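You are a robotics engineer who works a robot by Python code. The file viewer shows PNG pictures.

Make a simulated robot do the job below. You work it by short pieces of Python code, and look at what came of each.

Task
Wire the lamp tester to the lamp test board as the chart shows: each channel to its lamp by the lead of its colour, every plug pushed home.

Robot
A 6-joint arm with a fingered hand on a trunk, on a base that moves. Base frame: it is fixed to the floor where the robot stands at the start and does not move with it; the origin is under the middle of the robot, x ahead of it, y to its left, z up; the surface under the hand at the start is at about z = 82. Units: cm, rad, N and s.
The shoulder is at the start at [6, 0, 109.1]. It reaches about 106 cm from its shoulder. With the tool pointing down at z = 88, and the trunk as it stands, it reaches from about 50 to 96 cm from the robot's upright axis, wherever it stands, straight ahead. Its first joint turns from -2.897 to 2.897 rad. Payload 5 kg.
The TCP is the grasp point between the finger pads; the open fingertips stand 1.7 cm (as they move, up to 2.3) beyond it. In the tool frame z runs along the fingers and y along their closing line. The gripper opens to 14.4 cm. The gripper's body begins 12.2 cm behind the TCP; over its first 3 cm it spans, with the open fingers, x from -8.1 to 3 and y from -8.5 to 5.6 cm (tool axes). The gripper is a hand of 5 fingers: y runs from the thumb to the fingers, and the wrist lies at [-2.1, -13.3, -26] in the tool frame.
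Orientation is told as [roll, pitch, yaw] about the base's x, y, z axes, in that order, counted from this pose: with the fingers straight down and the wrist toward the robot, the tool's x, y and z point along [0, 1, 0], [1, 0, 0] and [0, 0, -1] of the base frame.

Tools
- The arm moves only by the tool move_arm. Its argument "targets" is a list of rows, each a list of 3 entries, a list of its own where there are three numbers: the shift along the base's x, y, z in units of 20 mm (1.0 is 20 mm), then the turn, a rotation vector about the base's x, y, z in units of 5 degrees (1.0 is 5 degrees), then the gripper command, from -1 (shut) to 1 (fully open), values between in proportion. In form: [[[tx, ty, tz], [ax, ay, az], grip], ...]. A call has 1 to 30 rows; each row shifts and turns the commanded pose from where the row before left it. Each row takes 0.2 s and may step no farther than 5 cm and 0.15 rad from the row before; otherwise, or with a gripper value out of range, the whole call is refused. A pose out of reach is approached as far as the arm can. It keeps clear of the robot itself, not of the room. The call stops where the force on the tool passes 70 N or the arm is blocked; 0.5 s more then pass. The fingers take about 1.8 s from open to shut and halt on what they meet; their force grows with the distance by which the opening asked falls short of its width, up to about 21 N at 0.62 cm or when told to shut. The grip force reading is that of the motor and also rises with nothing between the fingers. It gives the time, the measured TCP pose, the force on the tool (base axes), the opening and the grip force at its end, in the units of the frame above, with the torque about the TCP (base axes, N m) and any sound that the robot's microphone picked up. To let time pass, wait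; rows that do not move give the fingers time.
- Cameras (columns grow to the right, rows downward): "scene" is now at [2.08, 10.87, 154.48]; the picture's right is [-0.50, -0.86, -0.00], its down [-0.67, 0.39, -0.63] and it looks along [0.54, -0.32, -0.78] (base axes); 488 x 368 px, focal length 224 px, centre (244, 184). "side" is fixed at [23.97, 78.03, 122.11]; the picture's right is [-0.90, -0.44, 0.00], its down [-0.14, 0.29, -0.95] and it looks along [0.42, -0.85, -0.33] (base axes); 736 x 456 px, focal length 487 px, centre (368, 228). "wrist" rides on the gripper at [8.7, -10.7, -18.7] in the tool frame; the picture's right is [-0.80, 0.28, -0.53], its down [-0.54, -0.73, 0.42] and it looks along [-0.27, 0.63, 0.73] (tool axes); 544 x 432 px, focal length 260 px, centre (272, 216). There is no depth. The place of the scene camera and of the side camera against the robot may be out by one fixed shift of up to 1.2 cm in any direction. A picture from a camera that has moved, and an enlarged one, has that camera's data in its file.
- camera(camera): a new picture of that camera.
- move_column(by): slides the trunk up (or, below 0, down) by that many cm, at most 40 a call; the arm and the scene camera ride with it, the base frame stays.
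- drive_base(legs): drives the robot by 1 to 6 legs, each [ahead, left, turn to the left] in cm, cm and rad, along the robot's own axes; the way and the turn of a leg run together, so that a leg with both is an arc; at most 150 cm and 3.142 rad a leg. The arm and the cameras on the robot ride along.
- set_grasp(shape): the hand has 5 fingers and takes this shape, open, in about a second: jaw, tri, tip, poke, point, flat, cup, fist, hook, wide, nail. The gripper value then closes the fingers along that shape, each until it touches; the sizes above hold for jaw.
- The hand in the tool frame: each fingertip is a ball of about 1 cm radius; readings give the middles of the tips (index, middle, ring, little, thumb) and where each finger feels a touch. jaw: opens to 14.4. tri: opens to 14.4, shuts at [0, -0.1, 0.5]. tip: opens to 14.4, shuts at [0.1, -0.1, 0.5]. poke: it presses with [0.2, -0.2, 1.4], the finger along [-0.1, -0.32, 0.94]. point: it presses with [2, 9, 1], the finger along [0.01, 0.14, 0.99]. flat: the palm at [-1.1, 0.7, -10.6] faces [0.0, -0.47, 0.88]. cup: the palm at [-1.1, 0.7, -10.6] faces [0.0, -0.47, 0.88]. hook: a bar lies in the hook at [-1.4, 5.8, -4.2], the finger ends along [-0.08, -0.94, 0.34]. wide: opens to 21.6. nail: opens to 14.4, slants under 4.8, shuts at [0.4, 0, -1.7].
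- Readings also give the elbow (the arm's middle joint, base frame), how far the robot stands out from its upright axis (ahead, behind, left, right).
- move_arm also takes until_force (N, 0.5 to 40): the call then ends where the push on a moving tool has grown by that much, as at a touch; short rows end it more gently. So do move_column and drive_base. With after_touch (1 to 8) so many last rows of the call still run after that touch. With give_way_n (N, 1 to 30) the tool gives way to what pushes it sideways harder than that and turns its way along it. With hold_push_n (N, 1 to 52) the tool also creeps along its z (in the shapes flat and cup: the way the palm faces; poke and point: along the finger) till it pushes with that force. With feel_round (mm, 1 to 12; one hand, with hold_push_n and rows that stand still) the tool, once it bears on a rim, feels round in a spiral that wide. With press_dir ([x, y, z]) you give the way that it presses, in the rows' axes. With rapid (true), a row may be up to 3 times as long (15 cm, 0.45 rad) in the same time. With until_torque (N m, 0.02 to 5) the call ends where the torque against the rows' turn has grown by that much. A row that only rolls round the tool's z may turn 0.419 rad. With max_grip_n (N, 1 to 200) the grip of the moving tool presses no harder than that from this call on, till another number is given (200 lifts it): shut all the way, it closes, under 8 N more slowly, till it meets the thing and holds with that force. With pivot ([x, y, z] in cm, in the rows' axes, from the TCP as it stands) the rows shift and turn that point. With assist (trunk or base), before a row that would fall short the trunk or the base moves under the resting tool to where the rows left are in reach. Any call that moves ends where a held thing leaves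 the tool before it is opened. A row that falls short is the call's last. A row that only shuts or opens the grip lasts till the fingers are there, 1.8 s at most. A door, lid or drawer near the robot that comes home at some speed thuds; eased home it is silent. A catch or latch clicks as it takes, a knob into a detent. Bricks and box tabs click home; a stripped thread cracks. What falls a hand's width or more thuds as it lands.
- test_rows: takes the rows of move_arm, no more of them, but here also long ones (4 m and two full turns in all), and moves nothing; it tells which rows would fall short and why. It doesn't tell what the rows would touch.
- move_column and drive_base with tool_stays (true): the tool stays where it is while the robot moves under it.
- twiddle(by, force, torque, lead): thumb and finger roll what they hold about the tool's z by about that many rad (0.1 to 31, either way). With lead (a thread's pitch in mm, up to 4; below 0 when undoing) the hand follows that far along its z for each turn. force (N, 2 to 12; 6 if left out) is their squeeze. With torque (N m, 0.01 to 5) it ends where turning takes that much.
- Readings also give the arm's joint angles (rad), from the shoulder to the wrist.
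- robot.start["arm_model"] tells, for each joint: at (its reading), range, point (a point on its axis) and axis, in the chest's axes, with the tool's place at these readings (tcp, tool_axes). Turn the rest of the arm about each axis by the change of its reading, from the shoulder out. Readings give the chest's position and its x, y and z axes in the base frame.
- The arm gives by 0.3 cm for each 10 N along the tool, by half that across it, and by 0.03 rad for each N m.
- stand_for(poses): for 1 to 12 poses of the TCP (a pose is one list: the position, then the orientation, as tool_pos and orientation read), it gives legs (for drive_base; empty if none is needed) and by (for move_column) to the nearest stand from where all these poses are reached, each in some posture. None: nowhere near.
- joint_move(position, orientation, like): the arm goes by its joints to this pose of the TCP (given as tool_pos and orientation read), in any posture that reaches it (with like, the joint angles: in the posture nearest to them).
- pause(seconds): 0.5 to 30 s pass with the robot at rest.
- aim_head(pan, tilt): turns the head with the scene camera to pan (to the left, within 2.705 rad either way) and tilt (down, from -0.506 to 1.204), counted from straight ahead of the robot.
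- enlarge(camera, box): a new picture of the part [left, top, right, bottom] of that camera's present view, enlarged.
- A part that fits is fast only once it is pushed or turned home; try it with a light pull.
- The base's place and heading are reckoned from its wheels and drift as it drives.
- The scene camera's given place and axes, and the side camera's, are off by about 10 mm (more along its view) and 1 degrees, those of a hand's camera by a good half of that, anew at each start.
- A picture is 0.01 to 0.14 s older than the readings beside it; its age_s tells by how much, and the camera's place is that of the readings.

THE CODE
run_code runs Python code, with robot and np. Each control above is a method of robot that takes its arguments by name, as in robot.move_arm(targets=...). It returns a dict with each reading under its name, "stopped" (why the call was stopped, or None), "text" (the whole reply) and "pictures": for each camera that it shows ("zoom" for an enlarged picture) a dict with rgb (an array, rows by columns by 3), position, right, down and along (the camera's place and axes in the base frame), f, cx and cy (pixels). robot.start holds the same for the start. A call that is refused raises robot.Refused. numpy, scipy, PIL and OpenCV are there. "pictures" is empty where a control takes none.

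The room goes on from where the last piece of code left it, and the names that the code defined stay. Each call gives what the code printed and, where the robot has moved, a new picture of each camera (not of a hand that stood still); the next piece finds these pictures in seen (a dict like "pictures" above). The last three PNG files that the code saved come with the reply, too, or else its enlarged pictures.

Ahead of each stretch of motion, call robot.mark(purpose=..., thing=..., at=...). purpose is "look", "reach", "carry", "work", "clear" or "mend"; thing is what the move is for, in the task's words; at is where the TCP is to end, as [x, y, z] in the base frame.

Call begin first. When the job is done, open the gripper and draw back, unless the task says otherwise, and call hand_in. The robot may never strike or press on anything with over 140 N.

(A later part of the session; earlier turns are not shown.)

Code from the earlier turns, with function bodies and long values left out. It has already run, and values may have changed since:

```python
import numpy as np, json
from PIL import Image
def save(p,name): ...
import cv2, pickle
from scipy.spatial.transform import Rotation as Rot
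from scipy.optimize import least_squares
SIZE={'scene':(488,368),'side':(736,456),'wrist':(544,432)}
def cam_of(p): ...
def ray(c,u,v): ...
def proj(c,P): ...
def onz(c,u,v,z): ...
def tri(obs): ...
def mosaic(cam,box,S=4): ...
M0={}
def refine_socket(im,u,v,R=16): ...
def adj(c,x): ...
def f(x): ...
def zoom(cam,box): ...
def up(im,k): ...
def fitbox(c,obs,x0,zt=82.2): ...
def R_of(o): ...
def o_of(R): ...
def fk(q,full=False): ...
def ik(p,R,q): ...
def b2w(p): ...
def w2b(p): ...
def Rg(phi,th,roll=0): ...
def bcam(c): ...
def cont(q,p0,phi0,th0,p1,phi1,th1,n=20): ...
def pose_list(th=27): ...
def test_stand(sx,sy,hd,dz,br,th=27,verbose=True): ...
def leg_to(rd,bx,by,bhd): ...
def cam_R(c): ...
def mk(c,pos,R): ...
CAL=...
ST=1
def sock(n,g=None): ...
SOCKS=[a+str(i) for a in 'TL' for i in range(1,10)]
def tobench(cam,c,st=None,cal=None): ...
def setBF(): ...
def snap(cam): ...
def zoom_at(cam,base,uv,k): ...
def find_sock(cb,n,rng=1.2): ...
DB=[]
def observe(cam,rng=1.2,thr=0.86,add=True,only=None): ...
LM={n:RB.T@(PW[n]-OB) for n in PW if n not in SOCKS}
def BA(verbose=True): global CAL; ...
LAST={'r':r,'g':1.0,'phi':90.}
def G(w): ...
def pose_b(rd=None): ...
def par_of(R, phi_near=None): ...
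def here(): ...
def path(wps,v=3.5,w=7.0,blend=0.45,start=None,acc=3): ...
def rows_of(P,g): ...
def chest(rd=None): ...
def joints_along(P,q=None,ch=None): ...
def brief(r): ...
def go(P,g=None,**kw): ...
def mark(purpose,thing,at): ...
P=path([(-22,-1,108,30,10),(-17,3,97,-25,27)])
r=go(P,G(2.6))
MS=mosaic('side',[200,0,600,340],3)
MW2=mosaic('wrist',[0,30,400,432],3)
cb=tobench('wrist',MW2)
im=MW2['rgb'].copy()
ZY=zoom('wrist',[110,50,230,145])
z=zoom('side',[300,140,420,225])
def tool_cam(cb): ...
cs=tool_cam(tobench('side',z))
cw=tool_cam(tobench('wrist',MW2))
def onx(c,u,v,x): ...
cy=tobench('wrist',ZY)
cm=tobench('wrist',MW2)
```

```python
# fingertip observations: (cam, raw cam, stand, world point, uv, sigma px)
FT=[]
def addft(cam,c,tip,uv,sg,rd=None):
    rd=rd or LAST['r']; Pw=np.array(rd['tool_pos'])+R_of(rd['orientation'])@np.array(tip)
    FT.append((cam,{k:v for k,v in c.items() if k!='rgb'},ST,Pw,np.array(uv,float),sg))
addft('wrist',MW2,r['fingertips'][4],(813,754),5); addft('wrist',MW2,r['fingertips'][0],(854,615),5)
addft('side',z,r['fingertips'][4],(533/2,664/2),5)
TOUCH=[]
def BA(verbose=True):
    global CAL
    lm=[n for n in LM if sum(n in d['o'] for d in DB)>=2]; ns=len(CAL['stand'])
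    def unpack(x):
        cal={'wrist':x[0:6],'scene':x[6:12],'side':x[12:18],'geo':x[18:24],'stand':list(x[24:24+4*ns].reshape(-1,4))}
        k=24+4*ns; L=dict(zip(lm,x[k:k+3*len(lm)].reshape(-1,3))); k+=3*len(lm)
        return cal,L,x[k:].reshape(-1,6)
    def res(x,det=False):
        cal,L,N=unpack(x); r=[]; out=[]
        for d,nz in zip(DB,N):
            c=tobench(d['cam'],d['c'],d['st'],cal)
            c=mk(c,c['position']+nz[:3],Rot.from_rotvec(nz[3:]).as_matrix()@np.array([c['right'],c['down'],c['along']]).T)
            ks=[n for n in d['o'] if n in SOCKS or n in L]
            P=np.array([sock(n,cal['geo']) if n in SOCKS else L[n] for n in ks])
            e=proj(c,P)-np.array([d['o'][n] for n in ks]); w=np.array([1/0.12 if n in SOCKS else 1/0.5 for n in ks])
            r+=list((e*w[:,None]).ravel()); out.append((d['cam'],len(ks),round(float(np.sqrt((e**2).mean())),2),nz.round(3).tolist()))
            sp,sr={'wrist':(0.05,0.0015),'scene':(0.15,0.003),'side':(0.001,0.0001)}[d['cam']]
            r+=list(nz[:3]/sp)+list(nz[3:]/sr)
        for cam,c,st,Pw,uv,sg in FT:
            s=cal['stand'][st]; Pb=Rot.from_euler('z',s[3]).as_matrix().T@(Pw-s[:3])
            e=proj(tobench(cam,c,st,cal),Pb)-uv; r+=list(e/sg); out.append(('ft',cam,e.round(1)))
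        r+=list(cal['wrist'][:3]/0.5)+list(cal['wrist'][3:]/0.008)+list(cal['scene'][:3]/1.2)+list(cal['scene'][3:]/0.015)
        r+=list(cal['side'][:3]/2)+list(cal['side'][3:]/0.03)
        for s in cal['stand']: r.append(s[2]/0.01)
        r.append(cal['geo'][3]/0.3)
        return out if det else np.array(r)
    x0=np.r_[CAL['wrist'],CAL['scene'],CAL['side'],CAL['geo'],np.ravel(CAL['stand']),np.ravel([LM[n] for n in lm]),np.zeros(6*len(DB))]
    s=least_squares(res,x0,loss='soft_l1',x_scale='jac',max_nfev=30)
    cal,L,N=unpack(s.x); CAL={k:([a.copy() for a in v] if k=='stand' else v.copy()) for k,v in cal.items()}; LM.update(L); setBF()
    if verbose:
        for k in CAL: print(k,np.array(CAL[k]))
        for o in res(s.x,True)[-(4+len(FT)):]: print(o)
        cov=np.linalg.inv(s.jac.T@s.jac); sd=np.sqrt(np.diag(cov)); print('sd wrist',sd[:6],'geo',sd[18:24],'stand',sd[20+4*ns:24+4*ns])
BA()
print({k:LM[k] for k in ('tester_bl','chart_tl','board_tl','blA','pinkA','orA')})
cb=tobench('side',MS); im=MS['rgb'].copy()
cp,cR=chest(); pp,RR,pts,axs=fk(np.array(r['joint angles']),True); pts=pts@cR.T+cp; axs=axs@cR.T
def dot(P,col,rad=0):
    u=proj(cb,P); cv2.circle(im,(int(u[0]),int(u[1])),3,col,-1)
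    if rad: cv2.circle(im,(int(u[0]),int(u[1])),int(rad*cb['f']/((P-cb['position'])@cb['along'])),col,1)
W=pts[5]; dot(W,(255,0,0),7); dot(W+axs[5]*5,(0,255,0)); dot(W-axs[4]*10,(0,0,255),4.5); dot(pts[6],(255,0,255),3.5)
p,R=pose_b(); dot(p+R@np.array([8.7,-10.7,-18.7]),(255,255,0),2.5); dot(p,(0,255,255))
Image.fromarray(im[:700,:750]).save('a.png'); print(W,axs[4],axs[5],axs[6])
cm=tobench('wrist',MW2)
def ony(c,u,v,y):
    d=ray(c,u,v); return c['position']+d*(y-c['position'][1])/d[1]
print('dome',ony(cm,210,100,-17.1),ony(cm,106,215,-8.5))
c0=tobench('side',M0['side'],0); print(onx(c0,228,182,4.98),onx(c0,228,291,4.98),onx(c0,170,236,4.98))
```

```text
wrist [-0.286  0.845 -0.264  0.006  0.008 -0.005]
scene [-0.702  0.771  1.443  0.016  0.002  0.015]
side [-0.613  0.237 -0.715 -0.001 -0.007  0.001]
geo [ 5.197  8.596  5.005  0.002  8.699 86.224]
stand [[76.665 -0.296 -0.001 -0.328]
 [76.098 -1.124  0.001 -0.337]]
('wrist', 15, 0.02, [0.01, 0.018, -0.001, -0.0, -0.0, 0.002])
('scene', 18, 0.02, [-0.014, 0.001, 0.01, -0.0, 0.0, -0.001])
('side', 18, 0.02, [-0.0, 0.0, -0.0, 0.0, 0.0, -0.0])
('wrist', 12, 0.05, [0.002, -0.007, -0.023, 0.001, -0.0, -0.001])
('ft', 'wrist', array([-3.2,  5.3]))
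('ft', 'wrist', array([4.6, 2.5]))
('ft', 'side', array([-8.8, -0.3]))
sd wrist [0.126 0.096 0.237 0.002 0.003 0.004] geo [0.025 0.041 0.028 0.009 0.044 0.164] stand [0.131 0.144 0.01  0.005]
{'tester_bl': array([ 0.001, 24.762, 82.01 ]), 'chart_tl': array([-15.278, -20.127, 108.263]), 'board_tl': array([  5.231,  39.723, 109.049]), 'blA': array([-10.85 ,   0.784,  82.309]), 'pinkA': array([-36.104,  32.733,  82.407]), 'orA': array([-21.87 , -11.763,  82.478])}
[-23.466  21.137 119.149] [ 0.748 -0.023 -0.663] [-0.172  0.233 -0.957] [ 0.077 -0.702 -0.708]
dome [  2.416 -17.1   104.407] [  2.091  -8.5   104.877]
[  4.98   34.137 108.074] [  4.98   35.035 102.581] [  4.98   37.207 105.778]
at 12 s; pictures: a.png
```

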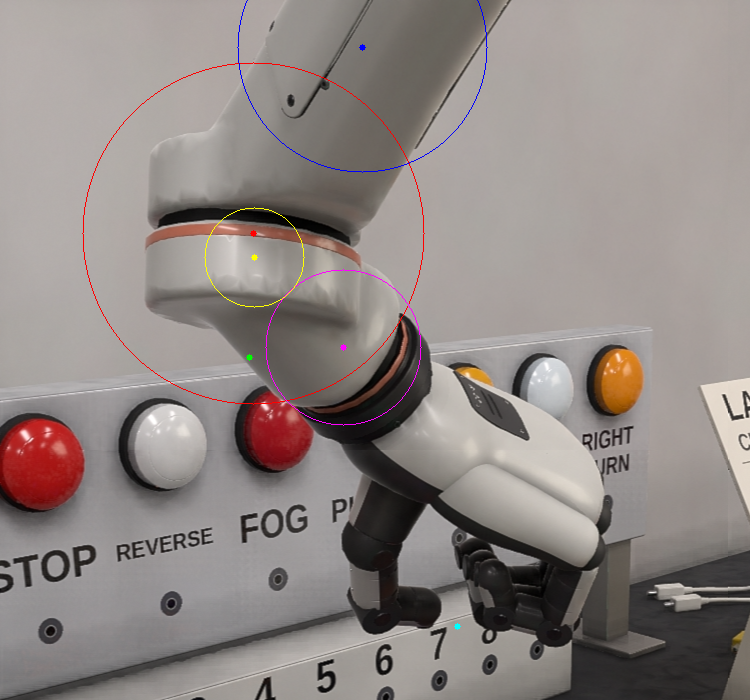

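```python
from scipy.spatial import cKDTree, ConvexHull
ZT=82.0
def boxpts(lo,hi,d=0.5):
    ax=[np.linspace(a,b,max(2,int((b-a)/d)+1)) for a,b in zip(lo,hi)]; out=[]
    for k in range(3):
        for v in(lo[k],hi[k]):
            g=list(ax); g[k]=np.array([v]); out.append(np.stack(np.meshgrid(*g),-1).reshape(-1,3))
    return np.vstack(out)
ENV={'tester':boxpts([0,-24.8,82],[12,24.8,90.6]),'board':boxpts([5,-39.8,91.4],[8,39.8,109.1]),
 'legs':np.vstack([boxpts([5,35.3,82],[8,38.3,91.4]),boxpts([5,-38.3,82],[8,-35.3,91.4]),boxpts([2,34.4,82],[11,39.4,82.4]),boxpts([2,-39.4,82],[11,-34.4,82.4])]),
 'wall':boxpts([19,-120,82],[20,60,160],2),'shelf':boxpts([-28,52.5,60],[19,56,180],1.5)}
sp=np.random.RandomState(0).randn(400,3); sp/=np.linalg.norm(sp,axis=1)[:,None]; sp=sp[sp[:,0]<0]
ENV['lamps']=np.vstack([np.array([5,8.6*i,105.3])+sp*[2.85,3.0,3.0] for i in range(-4,5)])
ch=[[-30.2+14.9*t+o,y,82.3+26*t] for t in np.linspace(0,1,60) for y in np.linspace(-61.9,-20.1,84) for o in(0,0.4)]
ch+=[[(-30+18*s)*(1-t)+(-18.5)*t,y,82.3+20.5*t] for t in np.linspace(0,1,40) for s in np.linspace(0,1,36) for y in(-28.7,-53.6)]
ENV['chart']=np.vstack([np.array(ch),boxpts([-30,-61.9,82],[-11,-20.1,82.3],1)])
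TREES={k:cKDTree(v) for k,v in ENV.items()}
def seg(a,b,r0,r1,n,name): return [(np.array(a,float)*(1-t)+np.array(b,float)*t,r0*(1-t)+r1*t,name) for t in np.linspace(0,1,n)]
def hand_model():
    H=[]
    H+=seg((-2.1,-13.3,-26),(-2.1,-7,-17.6),3.8,3.6,5,'flange')
    for x0,x1 in((-0.6,0.9),(-2.1,-1.3),(-3,-3.6),(-4.2,-6.1)): H+=seg((x0,-5,-15.5),(x1,3.4,-10.5),2.3,2.0,5,'palm')
    H+=seg((0.9,-3.5,-13),(0.6,-5,-7),2.3,1.7,4,'thumb')+seg((0.6,-5,-7),(0.2,-4,-2.6),1.5,1.3,3,'thumb')+seg((0.2,-4,-2.6),(0.1,-1.8,0.4),1.2,1.1,4,'thumbtip')
    H+=seg((1,4,-9.5),(0.6,5.2,-4.5),1.2,1.1,4,'index')+seg((0.6,5.2,-4.5),(0.1,1.6,0.5),1.1,0.95,6,'indextip')
    for x,z in((-1.2,-4.3),(-3.6,-5.3),(-5.9,-6.5)): H+=seg((x,3.5,-10),(x,2.6,z),1.2,1.1,4,'curled')+seg((x,2.6,z),(x,-0.8,z-0.5),1.1,1.0,3,'curled')
    H+=seg((8.7,-10.7,-18.7),(1,-7,-17.5),2.6,1.5,3,'camera')
    return H
HM=hand_model()
def clearance(P,Q=None,ch=None,show=True):
    cp,cR=ch or chest()
    if Q is None: Q,E=joints_along(P,ch=ch)
    hp=np.array([h[0] for h in HM]); best={}
    for i,(a,q) in enumerate(zip(P,Q)):
        pts=fk(q,True)[2]@cR.T+cp
        A=seg(pts[4],pts[5],5.5,4.3,9,'forearm')+[(pts[5],5.6,'wrist')]+seg(pts[1],pts[3],8,8,5,'upper')
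        C=np.vstack([hp@Rg(*a[3:]).T+a[:3],[s[0] for s in A]]); Rr=np.array([h[1] for h in HM+A]); nm=[h[2] for h in HM+A]
        D={k:t.query(C)[0]-Rr for k,t in TREES.items()}
        D['table']=np.where((C[:,0]>-47-Rr),C[:,2]-ZT-Rr,99)
        for k,d in D.items():
            for j in np.where(d<4)[0]:
                key=(nm[j],k)
                if key not in best or d[j]<best[key][0]: best[key]=(round(float(d[j]),1),i)
    out=sorted([(v[0],k[0],k[1],v[1]) for k,v in best.items()])
    if show: print('clear:',out[:9])
    return out
def check(P):
    Q,E=joints_along(P); print('rows',len(P)-1,'ik err',E.max().round(2),'min|q6|',np.abs(Q[:,5]).min().round(2),'max dq',np.abs(np.diff(Q,axis=0)).max().round(2),'q end',Q[-1]); clearance(P,Q); return Q
# ---- plug model
PL,PWD,PR=2.6,1.2,0.13
_s=np.random.RandomState(1).randn(60,3); _s/=np.linalg.norm(_s,axis=1)[:,None]
BODY=np.vstack([np.array([a*(PL/2-PR),b*(PWD/2-PR),c*(PWD/2-PR)])+PR*_s for a in(-1,1) for b in(-1,1) for c in(-1,1)])
_a=np.linspace(0,2*np.pi,32,endpoint=False)
def ringp(x,r): return np.stack([x+0*_a,r*np.cos(_a),r*np.sin(_a)],1)
PIN=np.vstack([ringp(1.3,0.27),ringp(2.1,0.27),ringp(2.3,0.15)]); REL=np.vstack([ringp(-1.3,0.38),ringp(-2.2,0.25)])
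def hull_samples(c,M,p,R,step=0.1):
    uv=proj(c,M@R.T+p); h=ConvexHull(uv).vertices; ppc=c['f']/((p-c['position'])@c['along']); S=[];N=[]
    acc=0
    for i,j in zip(h,np.roll(h,-1)):
        d=uv[j]-uv[i]; L=np.linalg.norm(d); n=np.array([d[1],-d[0]])/L
        t=acc
        while t<L: S.append(M[i]+(M[j]-M[i])*t/L); N.append(n); t+=step*ppc
        acc=t-L
    return np.array(S),np.array(N),uv[h],ppc
def inpoly(poly,uv,m=0): return np.array([cv2.pointPolygonTest(poly.astype(np.float32),(float(a),float(b)),True)>-m for a,b in uv])
HUE={'blue':(0.15,0.3,0.75),'red':(0.7,0.15,0.14),'orange':(0.9,0.42,0.12),'brown':(0.55,0.32,0.18),'pink':(0.92,0.52,0.66),'purple':(0.48,0.25,0.65),'green':(0.2,0.55,0.25),'yellow':(0.75,0.62,0.12),'white':(1,1,1)}
def colmap(im,col):
    f=cv2.GaussianBlur(im.astype(np.float32),(0,0),1.0)
    if col=='white': return np.clip(f.mean(2)/170,0,1.3)
    h=np.array(HUE[col]); h=h/h.sum()-1/3; c=f/(f.sum(2,keepdims=True)+25); c=c-c.mean(2,keepdims=True)
    a=c@h/(h@h); b=np.linalg.norm(c-a[...,None]*h,axis=2)/np.linalg.norm(h)
    return np.clip(a-1.2*np.maximum(b-0.25*np.abs(a),0),0,0.8)/0.8
def edges(c,col,p,R,rng,occ=(),pin=True):
    if 'cm' not in c: c['cm']=colmap(c['rgb'],col).astype(np.float32); c['gr']=cv2.GaussianBlur(c['rgb'].astype(np.float32).mean(2),(0,0),1.0)
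    S,N,hb,ppc=hull_samples(c,BODY,p,R); Sp,Np,hp,_=hull_samples(c,PIN,p,R); hr=hull_samples(c,REL,p,R)[2]
    out=[]
    for kind,SS,NN in(('b',S,N),('p',Sp,Np)):
        if kind=='p' and not pin: continue
        uv=proj(c,SS@R.T+p)
        ok=(~inpoly(hp,uv,0.1*ppc)&~inpoly(hr,uv,0.15*ppc)) if kind=='b' else ~inpoly(hb,uv,0.08*ppc)
        for C,r_ in occ:
            V=SS@R.T+p-c['position']; dd=np.linalg.norm(V,axis=1); V=V/dd[:,None]; tt=V@(C-c['position'])
            ok&=~((np.linalg.norm(C-c['position']-V*tt[:,None],axis=1)<r_)&(tt<dd+0.3))
        rr=(rng if kind=='b' else min(rng,0.1))*ppc+2; ts=np.arange(-rr,rr+0.01,0.5)
        for s_,n,u in zip(SS[ok],NN[ok],uv[ok]):
            xy=(u[None]+ts[:,None]*n[None]-0.5).astype(np.float32)
            pr=cv2.remap(c['cm'] if kind=='b' else c['gr'],xy[None,:,0],xy[None,:,1],cv2.INTER_LINEAR,borderMode=cv2.BORDER_REPLICATE)[0]
            g=np.zeros_like(pr); g[3:-3]=pr[:-6]-pr[6:]
            if kind=='p': g=np.abs(g)/80
            k=np.argmax(g*(1-0.3*np.abs(ts)/rr))
            if g[k]>0.13: out.append((s_,n,u+ts[k]*n,ppc,1.0 if kind=='b' else 0.6))
    return out
def fit_plug(cams,col,p,R,free=(0,1,5),sig=None,occ=(),rngs=(0.6,0.4,0.25,0.15,0.1,0.08)):
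    """free: 0-2 shifts along the plug's own axes, 3-5 turns about them"""
    p0,R0=np.array(p,float),R.copy(); x=np.zeros(len(free)); free=list(free)
    def po(x):
        v=np.zeros(6); v[free]=x; return p0+R0@v[:3],R0@Rot.from_rotvec(v[3:]).as_matrix()
    for it,rng in enumerate(rngs):
        p,R=po(x); E=[(c,edges(c,col,p,R,rng,occ,pin=it>=3)) for c in cams]
        E=[(c,[np.array(z) for z in zip(*e)]) for c,e in E if e]
        def f(x):
            p,R=po(x); r=[((proj(c,S@R.T+p)-U)*N).sum(1)/ppc*w/0.03 for c,(S,N,U,ppc,w) in E]
            return np.r_[np.concatenate(r),(x/np.array(sig) if sig is not None else [])]
        s=least_squares(f,x,loss='cauchy',f_scale=max(1,rng/0.15)); x=s.x
    p,R=po(x); print('fit',col,'n',[len(e[0]) for c,e in E],'inl',round(float((np.abs(s.fun)<1.5).mean()),2),'moved',x)
    return p,R
def crop_overlay(c,p,R,half=2.8,size=420,extra=()):
    u=proj(c,p+R[:,0]*0.3); ppc=c['f']/((p-c['position'])@c['along']); k=size/(2*half*ppc)
    M=np.array([[k,0,size/2-k*u[0]+0.5*k-0.5],[0,k,size/2-k*u[1]+0.5*k-0.5]]); im=cv2.warpAffine(c['rgb'],M,(size,size),flags=cv2.INTER_CUBIC)
    T=lambda P:((proj(c,P)-u)*k+size/2-0.5)
    for Mo in(BODY,PIN,REL):
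        uv=T(Mo@R.T+p); cv2.polylines(im,[(uv[ConvexHull(uv).vertices]*8).astype(np.int32)],True,(0,255,0),1,cv2.LINE_AA,3)
    for P in extra: q=T(P); cv2.drawMarker(im,(int(round(q[0])),int(round(q[1]))),(255,255,0),cv2.MARKER_CROSS,12,1)
    return im
def look(cam,P,ppc=60):
    base=snap(cam); cb=tobench(cam,base); d=(P-cb['position'])@cb['along']; uv=proj(cb,P); W,H=SIZE[cam]
    if d<0 or not(0<uv[0]<W and 0<uv[1]<H): print(cam,'does not see it'); return None
    return tobench(cam,zoom_at(cam,base,uv,float(np.clip(ppc*d/cb['f'],1.2,6))))
def Rz(phi): return Rot.from_euler('z',phi,degrees=True).as_matrix()
def yaw_of(R): return np.degrees(np.arctan2(R[1,0],R[0,0]))
def show(ims,name='a.png',cols=3):
    ims=list(ims)
    while len(ims)>cols and len(ims)%cols: ims.append(np.zeros_like(ims[0]))
    Image.fromarray(np.vstack([np.hstack(ims[i:i+cols]) for i in range(0,len(ims),cols)])).save(name)
def locate(col,xy,phi,cams=('wrist','side'),free=(0,1,5),occ=(),half=2.8,**kw):
    p=np.array([xy[0],xy[1],ZT+0.6]); cs=[c for c in(look(k,p) for k in cams) if c is not None]
    p,R=fit_plug(cs,col,p,Rz(phi),free,occ=occ,**kw); ph=yaw_of(R); ph+=360*round((phi-ph)/360); print('  ->',p,round(ph,1))
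    return p,ph,[crop_overlay(c,p,R,half) for c in cs]
pA,phA,ims=locate('blue',(-11.8,2.9),-67,free=(0,1,2,5))
pB,phB,ims2=locate('blue',(-15.9,1.2),-59,cams=('side',))
show(ims+ims2)
```

```text
fit blue n [77, 49] inl 0.82 moved [ 0.198 -0.226 -0.125  0.056]
  -> [-11.93    2.629  82.475] -63.8
fit blue n [49] inl 0.65 moved [-0.381 -0.167 -0.046]
  -> [-16.239   1.441  82.6  ] -61.6
at 12 s; pictures: a.png
```

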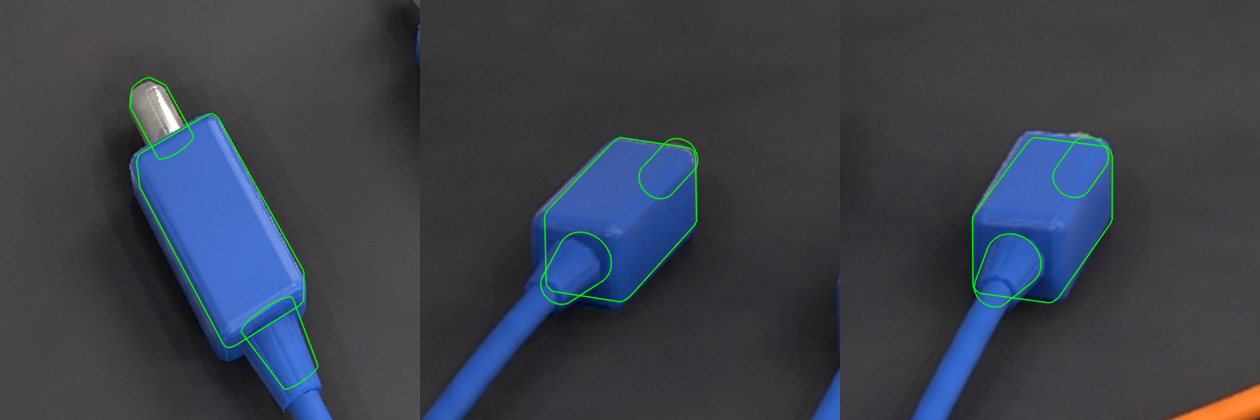

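```python
def set_model(L,W,H,pr=0.15,pinl=1.0,pinr=0.25):
    global BODY,PIN,REL,PL,PWD,PH,PINL
    PL,PWD,PH,PINL=L,W,H,pinl
    BODY=np.vstack([np.array([a*(L/2-pr),b*(W/2-pr),c*(H/2-pr)])+pr*_s for a in(-1,1) for b in(-1,1) for c in(-1,1)])
    PIN=np.vstack([ringp(L/2,pinr),ringp(L/2+pinl-0.2,pinr),ringp(L/2+pinl,0.14)]); REL=np.vstack([ringp(-L/2,0.4),ringp(-L/2-1.0,0.26)])
set_model(2.8,1.3,1.3)
def fit_dims(cs,col,p,R):
    sc=np.ones(3)
    for rng in(0.25,0.15,0.1):
        p,R=fit_plug(cs,col,p,R,(0,1,2,5),rngs=(0.5,0.3,0.15))
        E=[(c,[np.array(z) for z in zip(*edges(c,col,p,R,rng,pin=False))]) for c in cs]
        def f(x):
            Rr=R@Rot.from_rotvec([0,0,x[3]]).as_matrix()
            return np.r_[np.concatenate([((proj(c,(S*x[4:7])@Rr.T+p+x[:3])-U)*N).sum(1)/ppc/0.02 for c,(S,N,U,ppc,w) in E]),x[2]/0.3]
        s=least_squares(f,np.r_[0,0,0,0,1,1,1.],loss='cauchy')
    print(col,p+s.x[:3],s.x[4:]*[PL,PWD,PH]); return p,R
ims=[]
for col,xy,phi,cams in(('blue',(-11.9,2.6),-64,('wrist','side')),('pink',(-33.8,32.4),167,('side','scene')),('pink',(-34.7,28.3),165,('side','scene')),('brown',(-9.1,36.4),86,('side','scene'))):
    p=np.array([*xy,82.65]); cs=[look(k,p,70) for k in cams]; p,R=fit_dims(cs,col,p,Rz(phi)); ims+=[crop_overlay(c,p,R,size=360) for c in cs]
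show(ims,cols=4)
```

```text
fit blue n [69, 54] inl 0.97 moved [-0.083  0.046 -0.244 -0.006]
fit blue n [69, 53] inl 0.98 moved [ 0.004  0.002 -0.     0.   ]
fit blue n [69, 54] inl 0.98 moved [-0.004 -0.002  0.001 -0.001]
blue [-11.885   2.686  82.397] [2.77  1.344 1.268]
fit pink n [61, 68] inl 0.68 moved [ 0.392  0.062 -0.07   0.022]
fit pink n [61, 68] inl 0.68 moved [-0.001  0.    -0.001  0.   ]
fit pink n [61, 68] inl 0.68 moved [-0.002  0.001 -0.001  0.   ]
pink [-34.127  32.383  82.514] [2.823 1.399 1.224]
fit pink n [62, 68] inl 0.72 moved [ 0.506  0.122 -0.021 -0.012]
fit pink n [62, 68] inl 0.72 moved [ 0.01  -0.002  0.005  0.   ]
fit pink n [62, 68] inl 0.71 moved [-0.007  0.001 -0.001  0.001]
pink [-35.13   28.242  82.539] [2.819 1.42  1.175]
fit brown n [75, 72] inl 0.97 moved [ 0.136  0.054 -0.235  0.028]
fit brown n [75, 72] inl 0.97 moved [-0.     0.     0.001  0.002]
fit brown n [75, 72] inl 0.97 moved [ 0.004  0.003  0.002 -0.001]
brown [-9.147 36.541 82.417] [2.794 1.335 1.259]
at 12 s; pictures: a.png
```

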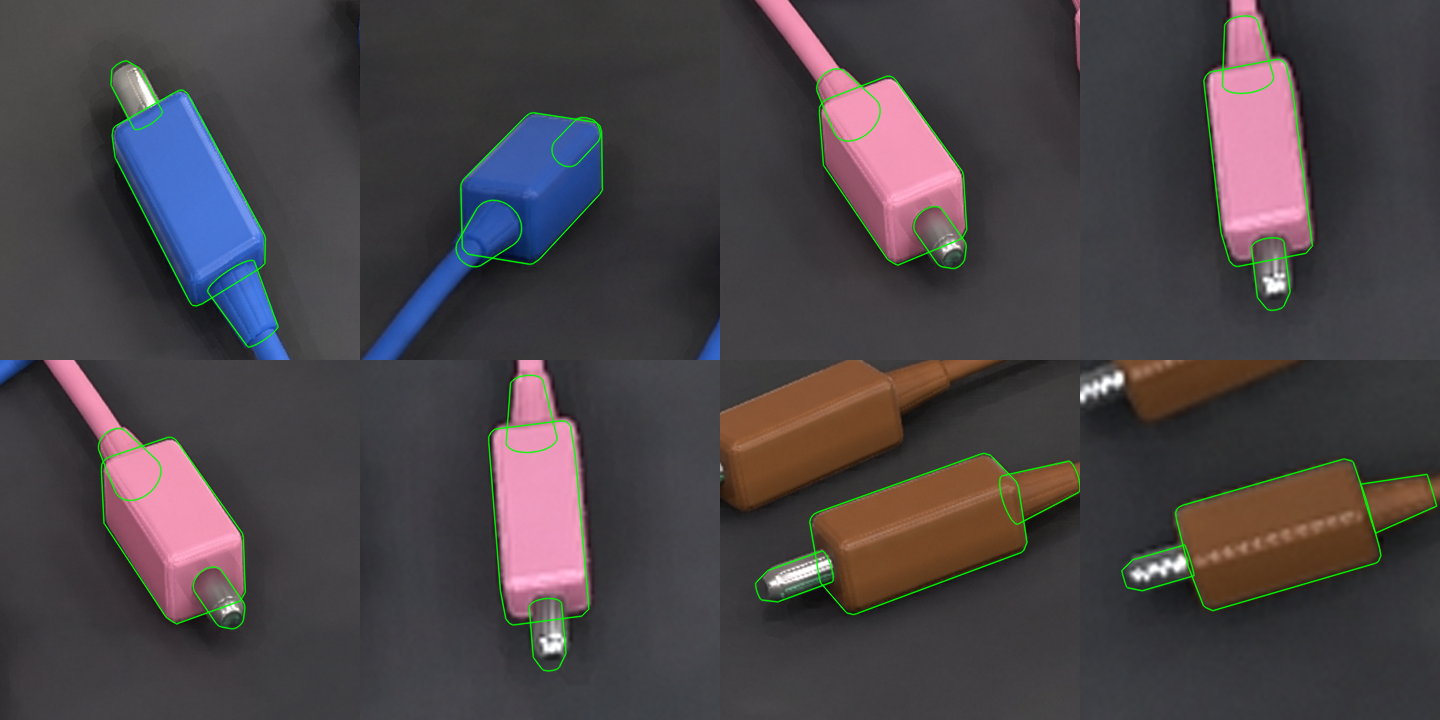

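```python
set_model(2.76,1.31,1.26); ZT=81.8
TH=29
pA=np.array([-11.89,2.68,82.4]); phA=-64
P=path([(*pA[:2],87.0,phA,TH)],v=1.6,w=5); Q=check(P)
P2=path([(*pA[:2],83.0,phA,TH)],start=P[-1]); clearance(P2[-1:],joints_along(P2[-1:],Q[-1])[0])
mark('reach','blue lead plug',P[-1])
r=robot.set_grasp(shape='tip'); LAST['r']=r; print(r['fingertips'])
r=go(P,G(2.4)); print(r['fingertips'])
p,R=pose_b()
c1=look('wrist',p+R@[0,0,-0.5],45); c2=look('side',p+R@[0,0,-1],50); c3=look('scene',p+R@[0,0,-1],40)
def fit3(c): return cv2.resize(c['rgb'],(int(c['rgb'].shape[1]*456/c['rgb'].shape[0]),456))
Image.fromarray(np.hstack([fit3(c) for c in(c1,c2)])).save('a.png')
```

```text
rows 10 ik err 0.0 min|q6| 1.17 max dq 0.08 q end [ 0.021  0.731  0.     1.558 -1.177  1.654  2.666]
clear: [(2.8, 'camera', 'lamps', 10), (3.8, 'thumbtip', 'table', 10), (3.9, 'indextip', 'table', 10)]
clear: [(-0.2, 'thumbtip', 'table', 0), (-0.1, 'indextip', 'table', 0), (2.3, 'thumb', 'table', 0), (2.7, 'camera', 'lamps', 0), (2.9, 'curled', 'table', 0), (3.6, 'wrist', 'lamps', 0)]
[[-0.02, 7.31, 0.6], [-1.24, -0.5, -6.65], [-3.6, -0.97, -7.9], [-5.16, -1.09, -8.8], [0.11, -8.07, 0.3]]
t 15.7 stopped: None | pose [-12.03    2.709  87.079 -63.955  28.705  -0.115] | F [-0.26   0.439  0.1  ] w 2.18 gf 0.1 | q [0.024, 0.721, 0.0, 1.573, -1.173, 1.648, 2.667]
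[[0.14, 2.12, 0.6], [-1.32, -0.5, -6.77], [-3.55, -1.02, -7.8], [-5.18, -1.05, -8.82], [-0.03, -2.44, 0.46]]
at 16 s; pictures: scene, wrist, side, a.png
```

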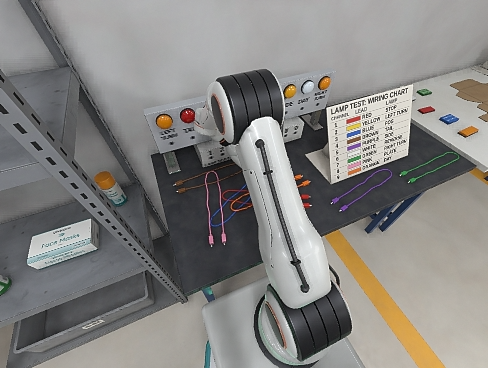

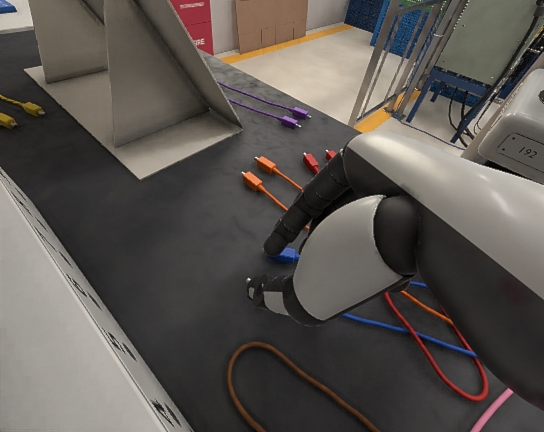

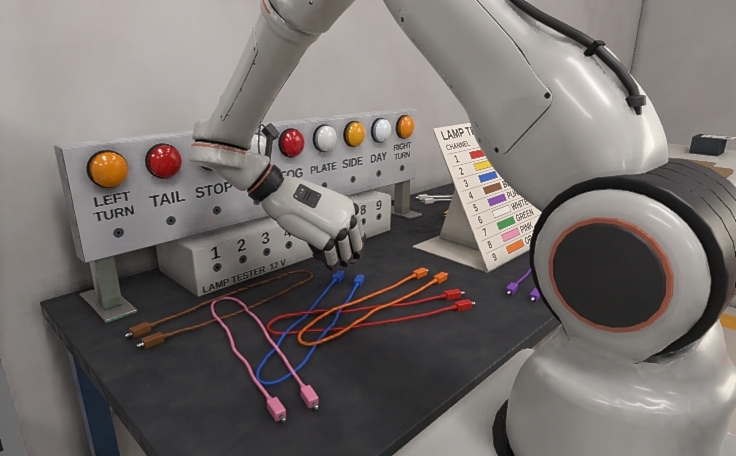

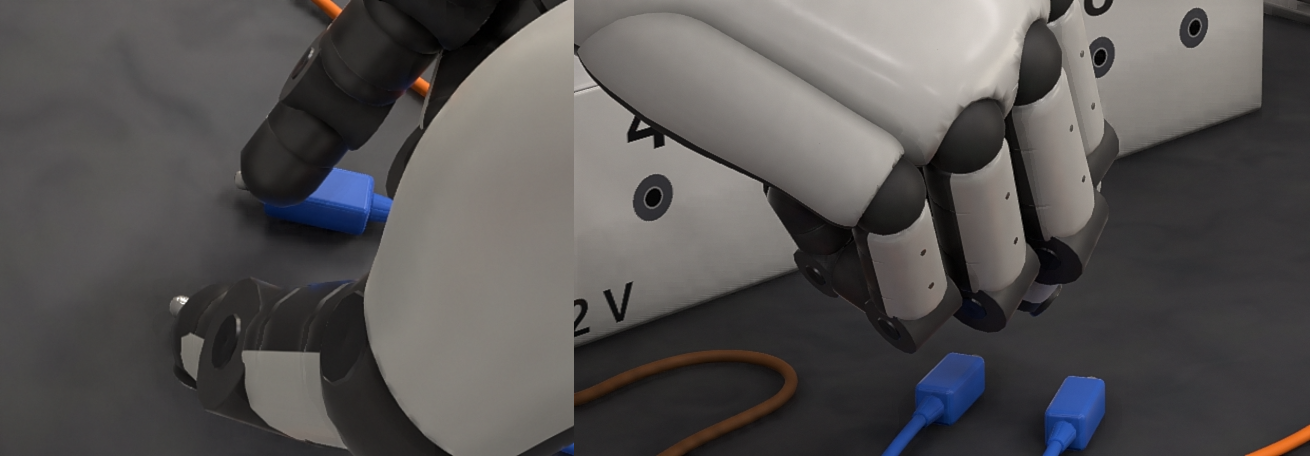

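```python
GC=np.array([0.05,-0.16,0.53])
def tcp_for(c,phi,th=None,gc=None,roll=0): return np.array(c,float)-Rg(phi,TH if th is None else th,roll)@(GC if gc is None else gc)
c=pA+Rz(phA)@[-0.1,0,0]
t1=tcp_for([c[0],c[1],83.7],phA)
P=path([(*t1,phA,TH)],v=1.2)
mark('reach','blue lead plug',t1-[0,0,0.7])
P=np.vstack([P,[P[-1]-[0,0,0.1*k,0,0,0] for k in range(1,14)]])
r=go(P,until_force=2.5); print(r['text'])
p,R=pose_b(); print('tips',np.array(r['fingertips'])@R.T+p)
c1=look('wrist',p+R@[0,0,0],70); c2=look('side',p+R@[0,0,0],70)
Image.fromarray(np.hstack([fit3(c) for c in(c1,c2)])).save('a.png')
```

```text
t 18.6 stopped: stopped in row 11: the force on the tool changed by as much as was asked; the commanded pose now lies on the row's line, as far along as the tool got | pose [-12.305   2.888  83.829 -63.841  29.106   0.401] | F [-0.17   0.788  0.6  ] w 2.48 gf 0.1 | q [0.017, 0.768, 0.0, 1.585, -1.155, 1.583, 2.74]
clock: 18.6
tool_pos: [65.44, 5.67, 83.83]
orientation: [0.508, 0.007, -3.022]
contact_force: [0.1, 0.8, 0.6]
wrist_torque: [0.0, -0.02, -0.01]
gripper_width: 2.48
grasp_force: 0.1
shape: tip
fingertips: [[0.14, 2.12, 0.6], [-1.32, -0.5, -6.77], [-3.55, -1.02, -7.8], [-5.18, -1.05, -8.82], [-0.05, -2.32, 0.42]]
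joint angles: [0.017, 0.768, 0.0, 1.585, -1.155, 1.583, 2.74]
elbow: [47.0, 32.51, 131.57]
joints allow a turn about the tool's z of: [0.524, -2.269]
trunk travel left (down, up): [-50.0, 9.0]
robot x, y, heading: [15.71, 43.56, -0.333]
stands out: [71.4, 31.9, 31.9, 31.9]
chest position: [15.43, 43.87, 109.07]
chest axes: [[0.9458, -0.3247, -0.0014], [0.3247, 0.9458, -0.0002], [0.0014, -0.0002, 1.0]]
head pan, tilt: [-0.4, 0.899]
stopped in row 11: the force on the tool changed by as much as was asked; the commanded pose now lies on the row's line, as far along as the tool got
tips [[-14.022   1.583  83.358]
 [-13.849   7.084  89.106]
 [-14.461   9.512  88.924]
 [-15.282  11.249  89.023]
 [-10.149   3.768  83.454]]
at 19 s; pictures: scene, wrist, side, a.png
```

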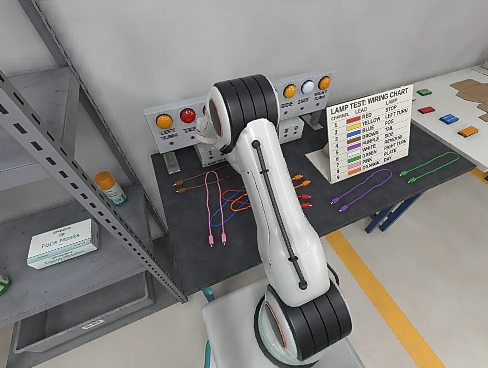

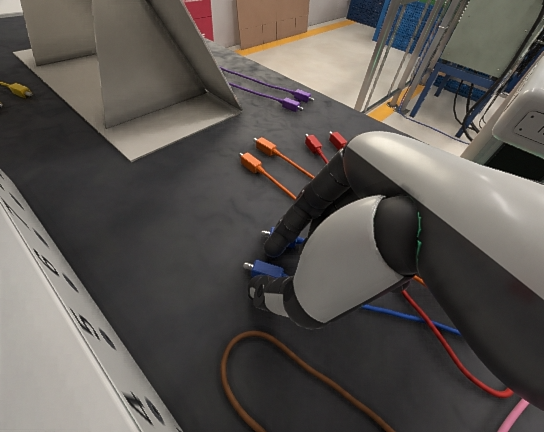

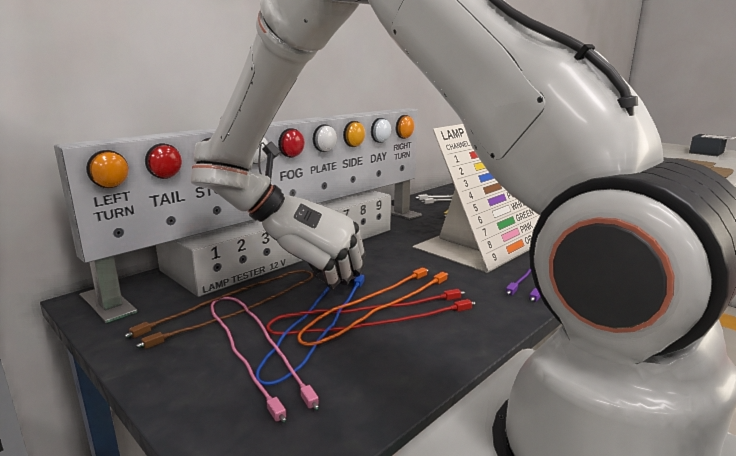

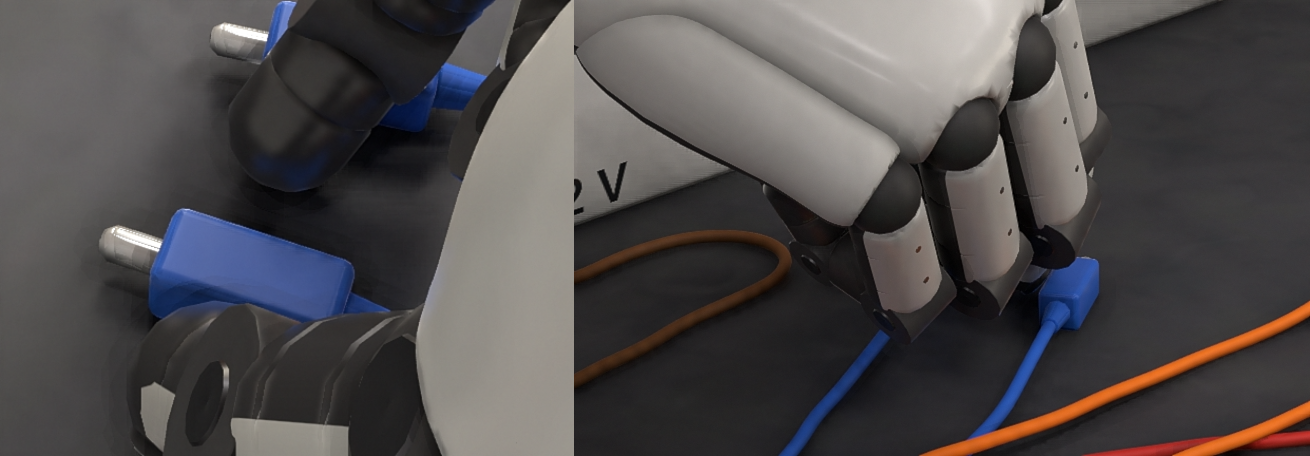

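```python
def hand_occ(rd=None):
    rd=rd or LAST['r']; p,R=pose_b(rd); ft=np.array(rd['fingertips']); th=ft[4]
    O=seg(th,th+[0.1,-1.9,-2.2],1.15,1.35,5,'')+seg(th+[0.1,-1.9,-2.2],(0.6,-5,-7),1.35,1.5,6,'')+seg((0.6,-5,-7),(0.9,-3.5,-13),1.9,2.3,6,'')+seg(ft[0],ft[0]+[0.2,1.8,-2.2],0.95,1.0,4,'')
    return [(R@c+p,r_) for c,r_,_ in O]
cA=look('wrist',pA,70)
pp,RR=fit_plug([cA],'blue',pA,Rz(phA),(0,1,5),occ=hand_occ()); print(pp,yaw_of(RR))
cold=tobench('wrist',MW2)
pp2,RR2=fit_plug([cA,cold],'blue',pA,Rz(phA),(0,1,2,5),occ=()); print(pp2,yaw_of(RR2))
p,R=pose_b(); print('plug in tool',R.T@(pp2-p))
tips=np.array(r['fingertips'])@R.T+p
show([crop_overlay(cA,pp2,RR2,3.2,560,extra=[tips[0],tips[4]]),crop_overlay(cold,pp2,RR2,3.2,560)])
```

```text
fit blue n [63] inl 0.97 moved [ 0.079  0.01  -0.02 ]
[-11.846   2.613  82.4  ] -65.17318767664642
fit blue n [63, 86] inl 0.88 moved [ 0.107 -0.103 -0.207 -0.008]
[-11.936   2.539  82.193] -64.4644687178735
plug in tool [-0.38  -0.166  1.662]
at 19 s; pictures: a.png
```

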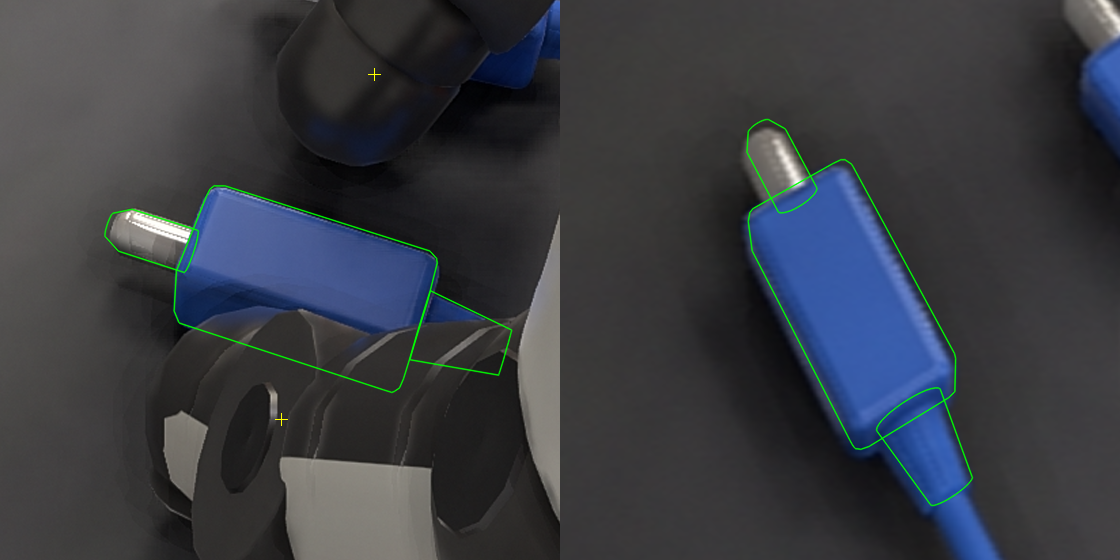

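```python
Z3=[0,0,0]
def still(n,g,**kw):
    r=robot.move_arm(targets=[[Z3,Z3,g]]*n,**kw); LAST['r']=r; LAST['g']=g; brief(r); return r
mark('reach','blue lead plug',here())
r=still(3,-1,hold_push_n=3,press_dir=[0,0,-1],max_grip_n=12); print(r['text'])
p,R=pose_b(); print('tips',np.array(r['fingertips'])@R.T+p)
cA=look('wrist',pA,70); c2=look('side',pA,70)
pp,RR=fit_plug([cA],'blue',pA,Rz(phA),(0,1,3,4,5),occ=hand_occ()); print(pp,Rot.from_matrix(RR).as_euler('ZYX',degrees=True))
show([crop_overlay(cA,pp,RR,3.2,560),crop_overlay(c2,pp,RR,3.2,560)])
```

```text
t 20.8 stopped: None | pose [-12.248   2.877  83.809 -63.726  29.221   0.401] | F [0.08  0.982 2.9  ] w 0.78 gf 12.3 | q [0.017, 0.768, 0.0, 1.583, -1.155, 1.581, 2.742]
clock: 20.8
tool_pos: [65.49, 5.64, 83.81]
orientation: [0.51, 0.007, -3.02]
contact_force: [0.4, 0.9, 2.9]
mean force: [0.6, 0.46, 3.4]
wrist_torque: [0.01, -0.01, 0.0]
gripper_width: 0.78
grasp_force: 12.3
shape: tip
fingertips: [[0.21, 1.14, 0.55], [-1.14, -0.29, -8.29], [-3.58, -0.72, -9.16], [-5.19, -0.83, -9.98], [0.0, -1.61, 0.41]]
touch: [[0.05, 0.54, 0.62], -, -, -, [-0.13, -0.85, 0.73]]
joint angles: [0.017, 0.768, 0.0, 1.583, -1.155, 1.581, 2.742]
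elbow: [47.0, 32.51, 131.57]
joints allow a turn about the tool's z of: [0.524, -2.269]
trunk travel left (down, up): [-50.0, 9.0]
robot x, y, heading: [15.71, 43.56, -0.333]
stands out: [71.4, 31.9, 31.9, 31.9]
chest position: [15.42, 43.88, 109.08]
chest axes: [[0.9458, -0.3246, -0.0013], [0.3246, 0.9458, -0.0003], [0.0013, -0.0001, 1.0]]
head pan, tilt: [-0.4, 0.899]
tips [[-13.067   1.968  83.424]
 [-14.261   7.505  90.49 ]
 [-15.004   9.987  90.061]
 [-15.704  11.655  89.991]
 [-10.713   3.411  83.463]]
fit blue n [47] inl 0.85 moved [ 0.106 -0.186  0.655 -0.091  0.142]
[-12.01    2.503  82.4  ] [-58.063  -7.403  37.226]
at 21 s; pictures: scene, wrist, side, a.png
```

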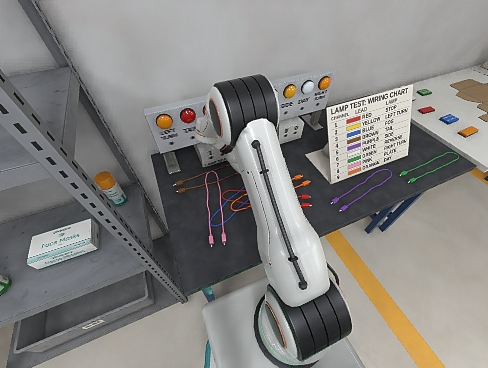

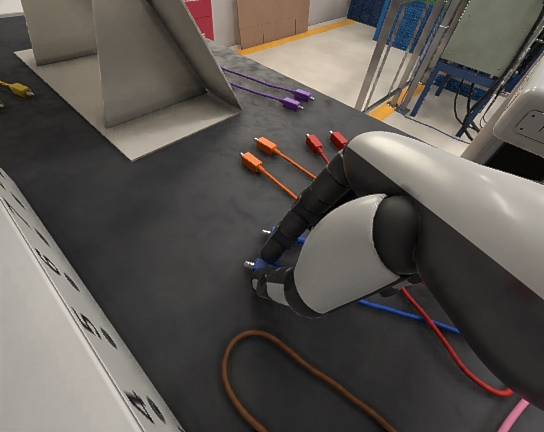

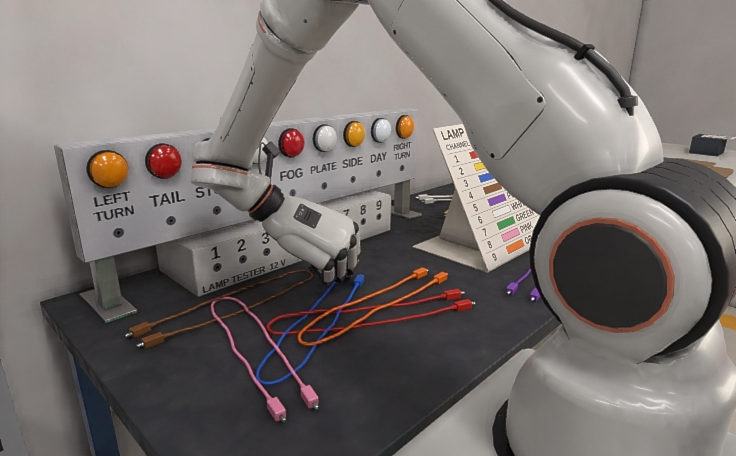

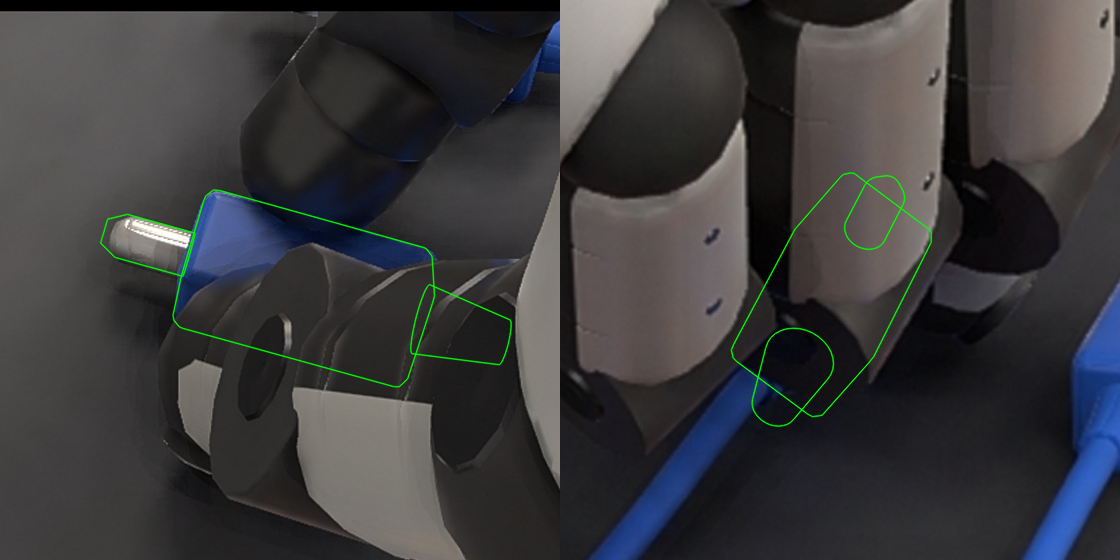

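```python
h=here(); mark('carry','blue lead plug',h+[0,0,4,0,0,0])
P=path([h+[0,0,4,0,0,0]],v=0.9)
r=go(P,-1,max_grip_n=16); print(r['fingertips'],r.get('touch'))
p,R=pose_b(); pin0=p+R@[-0.3,-0.2,1.2]
cA=look('wrist',pin0,70); c2=look('side',pin0,70); c3=look('scene',pin0,70)
Rp=R@Rg(0,TH).T
show([crop_overlay(c,pin0,Rp,3.2,480) for c in(cA,c2,c3)])
```

```text
t 22.5 stopped: None | pose [-12.279   2.876  87.609 -63.841  29.106   0.401] | F [0.  0.  1.1] w 0.81 gf 16.5 | q [0.017, 0.702, 0.0, 1.588, -1.173, 1.648, 2.672]
[[0.21, 1.14, 0.55], [-1.14, -0.29, -8.29], [-3.65, -0.54, -9.31], [-5.19, -0.83, -9.98], [0.0, -1.61, 0.41]] [[0.09, 0.64, 0.62], None, None, None, [-0.14, -0.7, 0.56]]
at 23 s; pictures: scene, wrist, side, a.png
```

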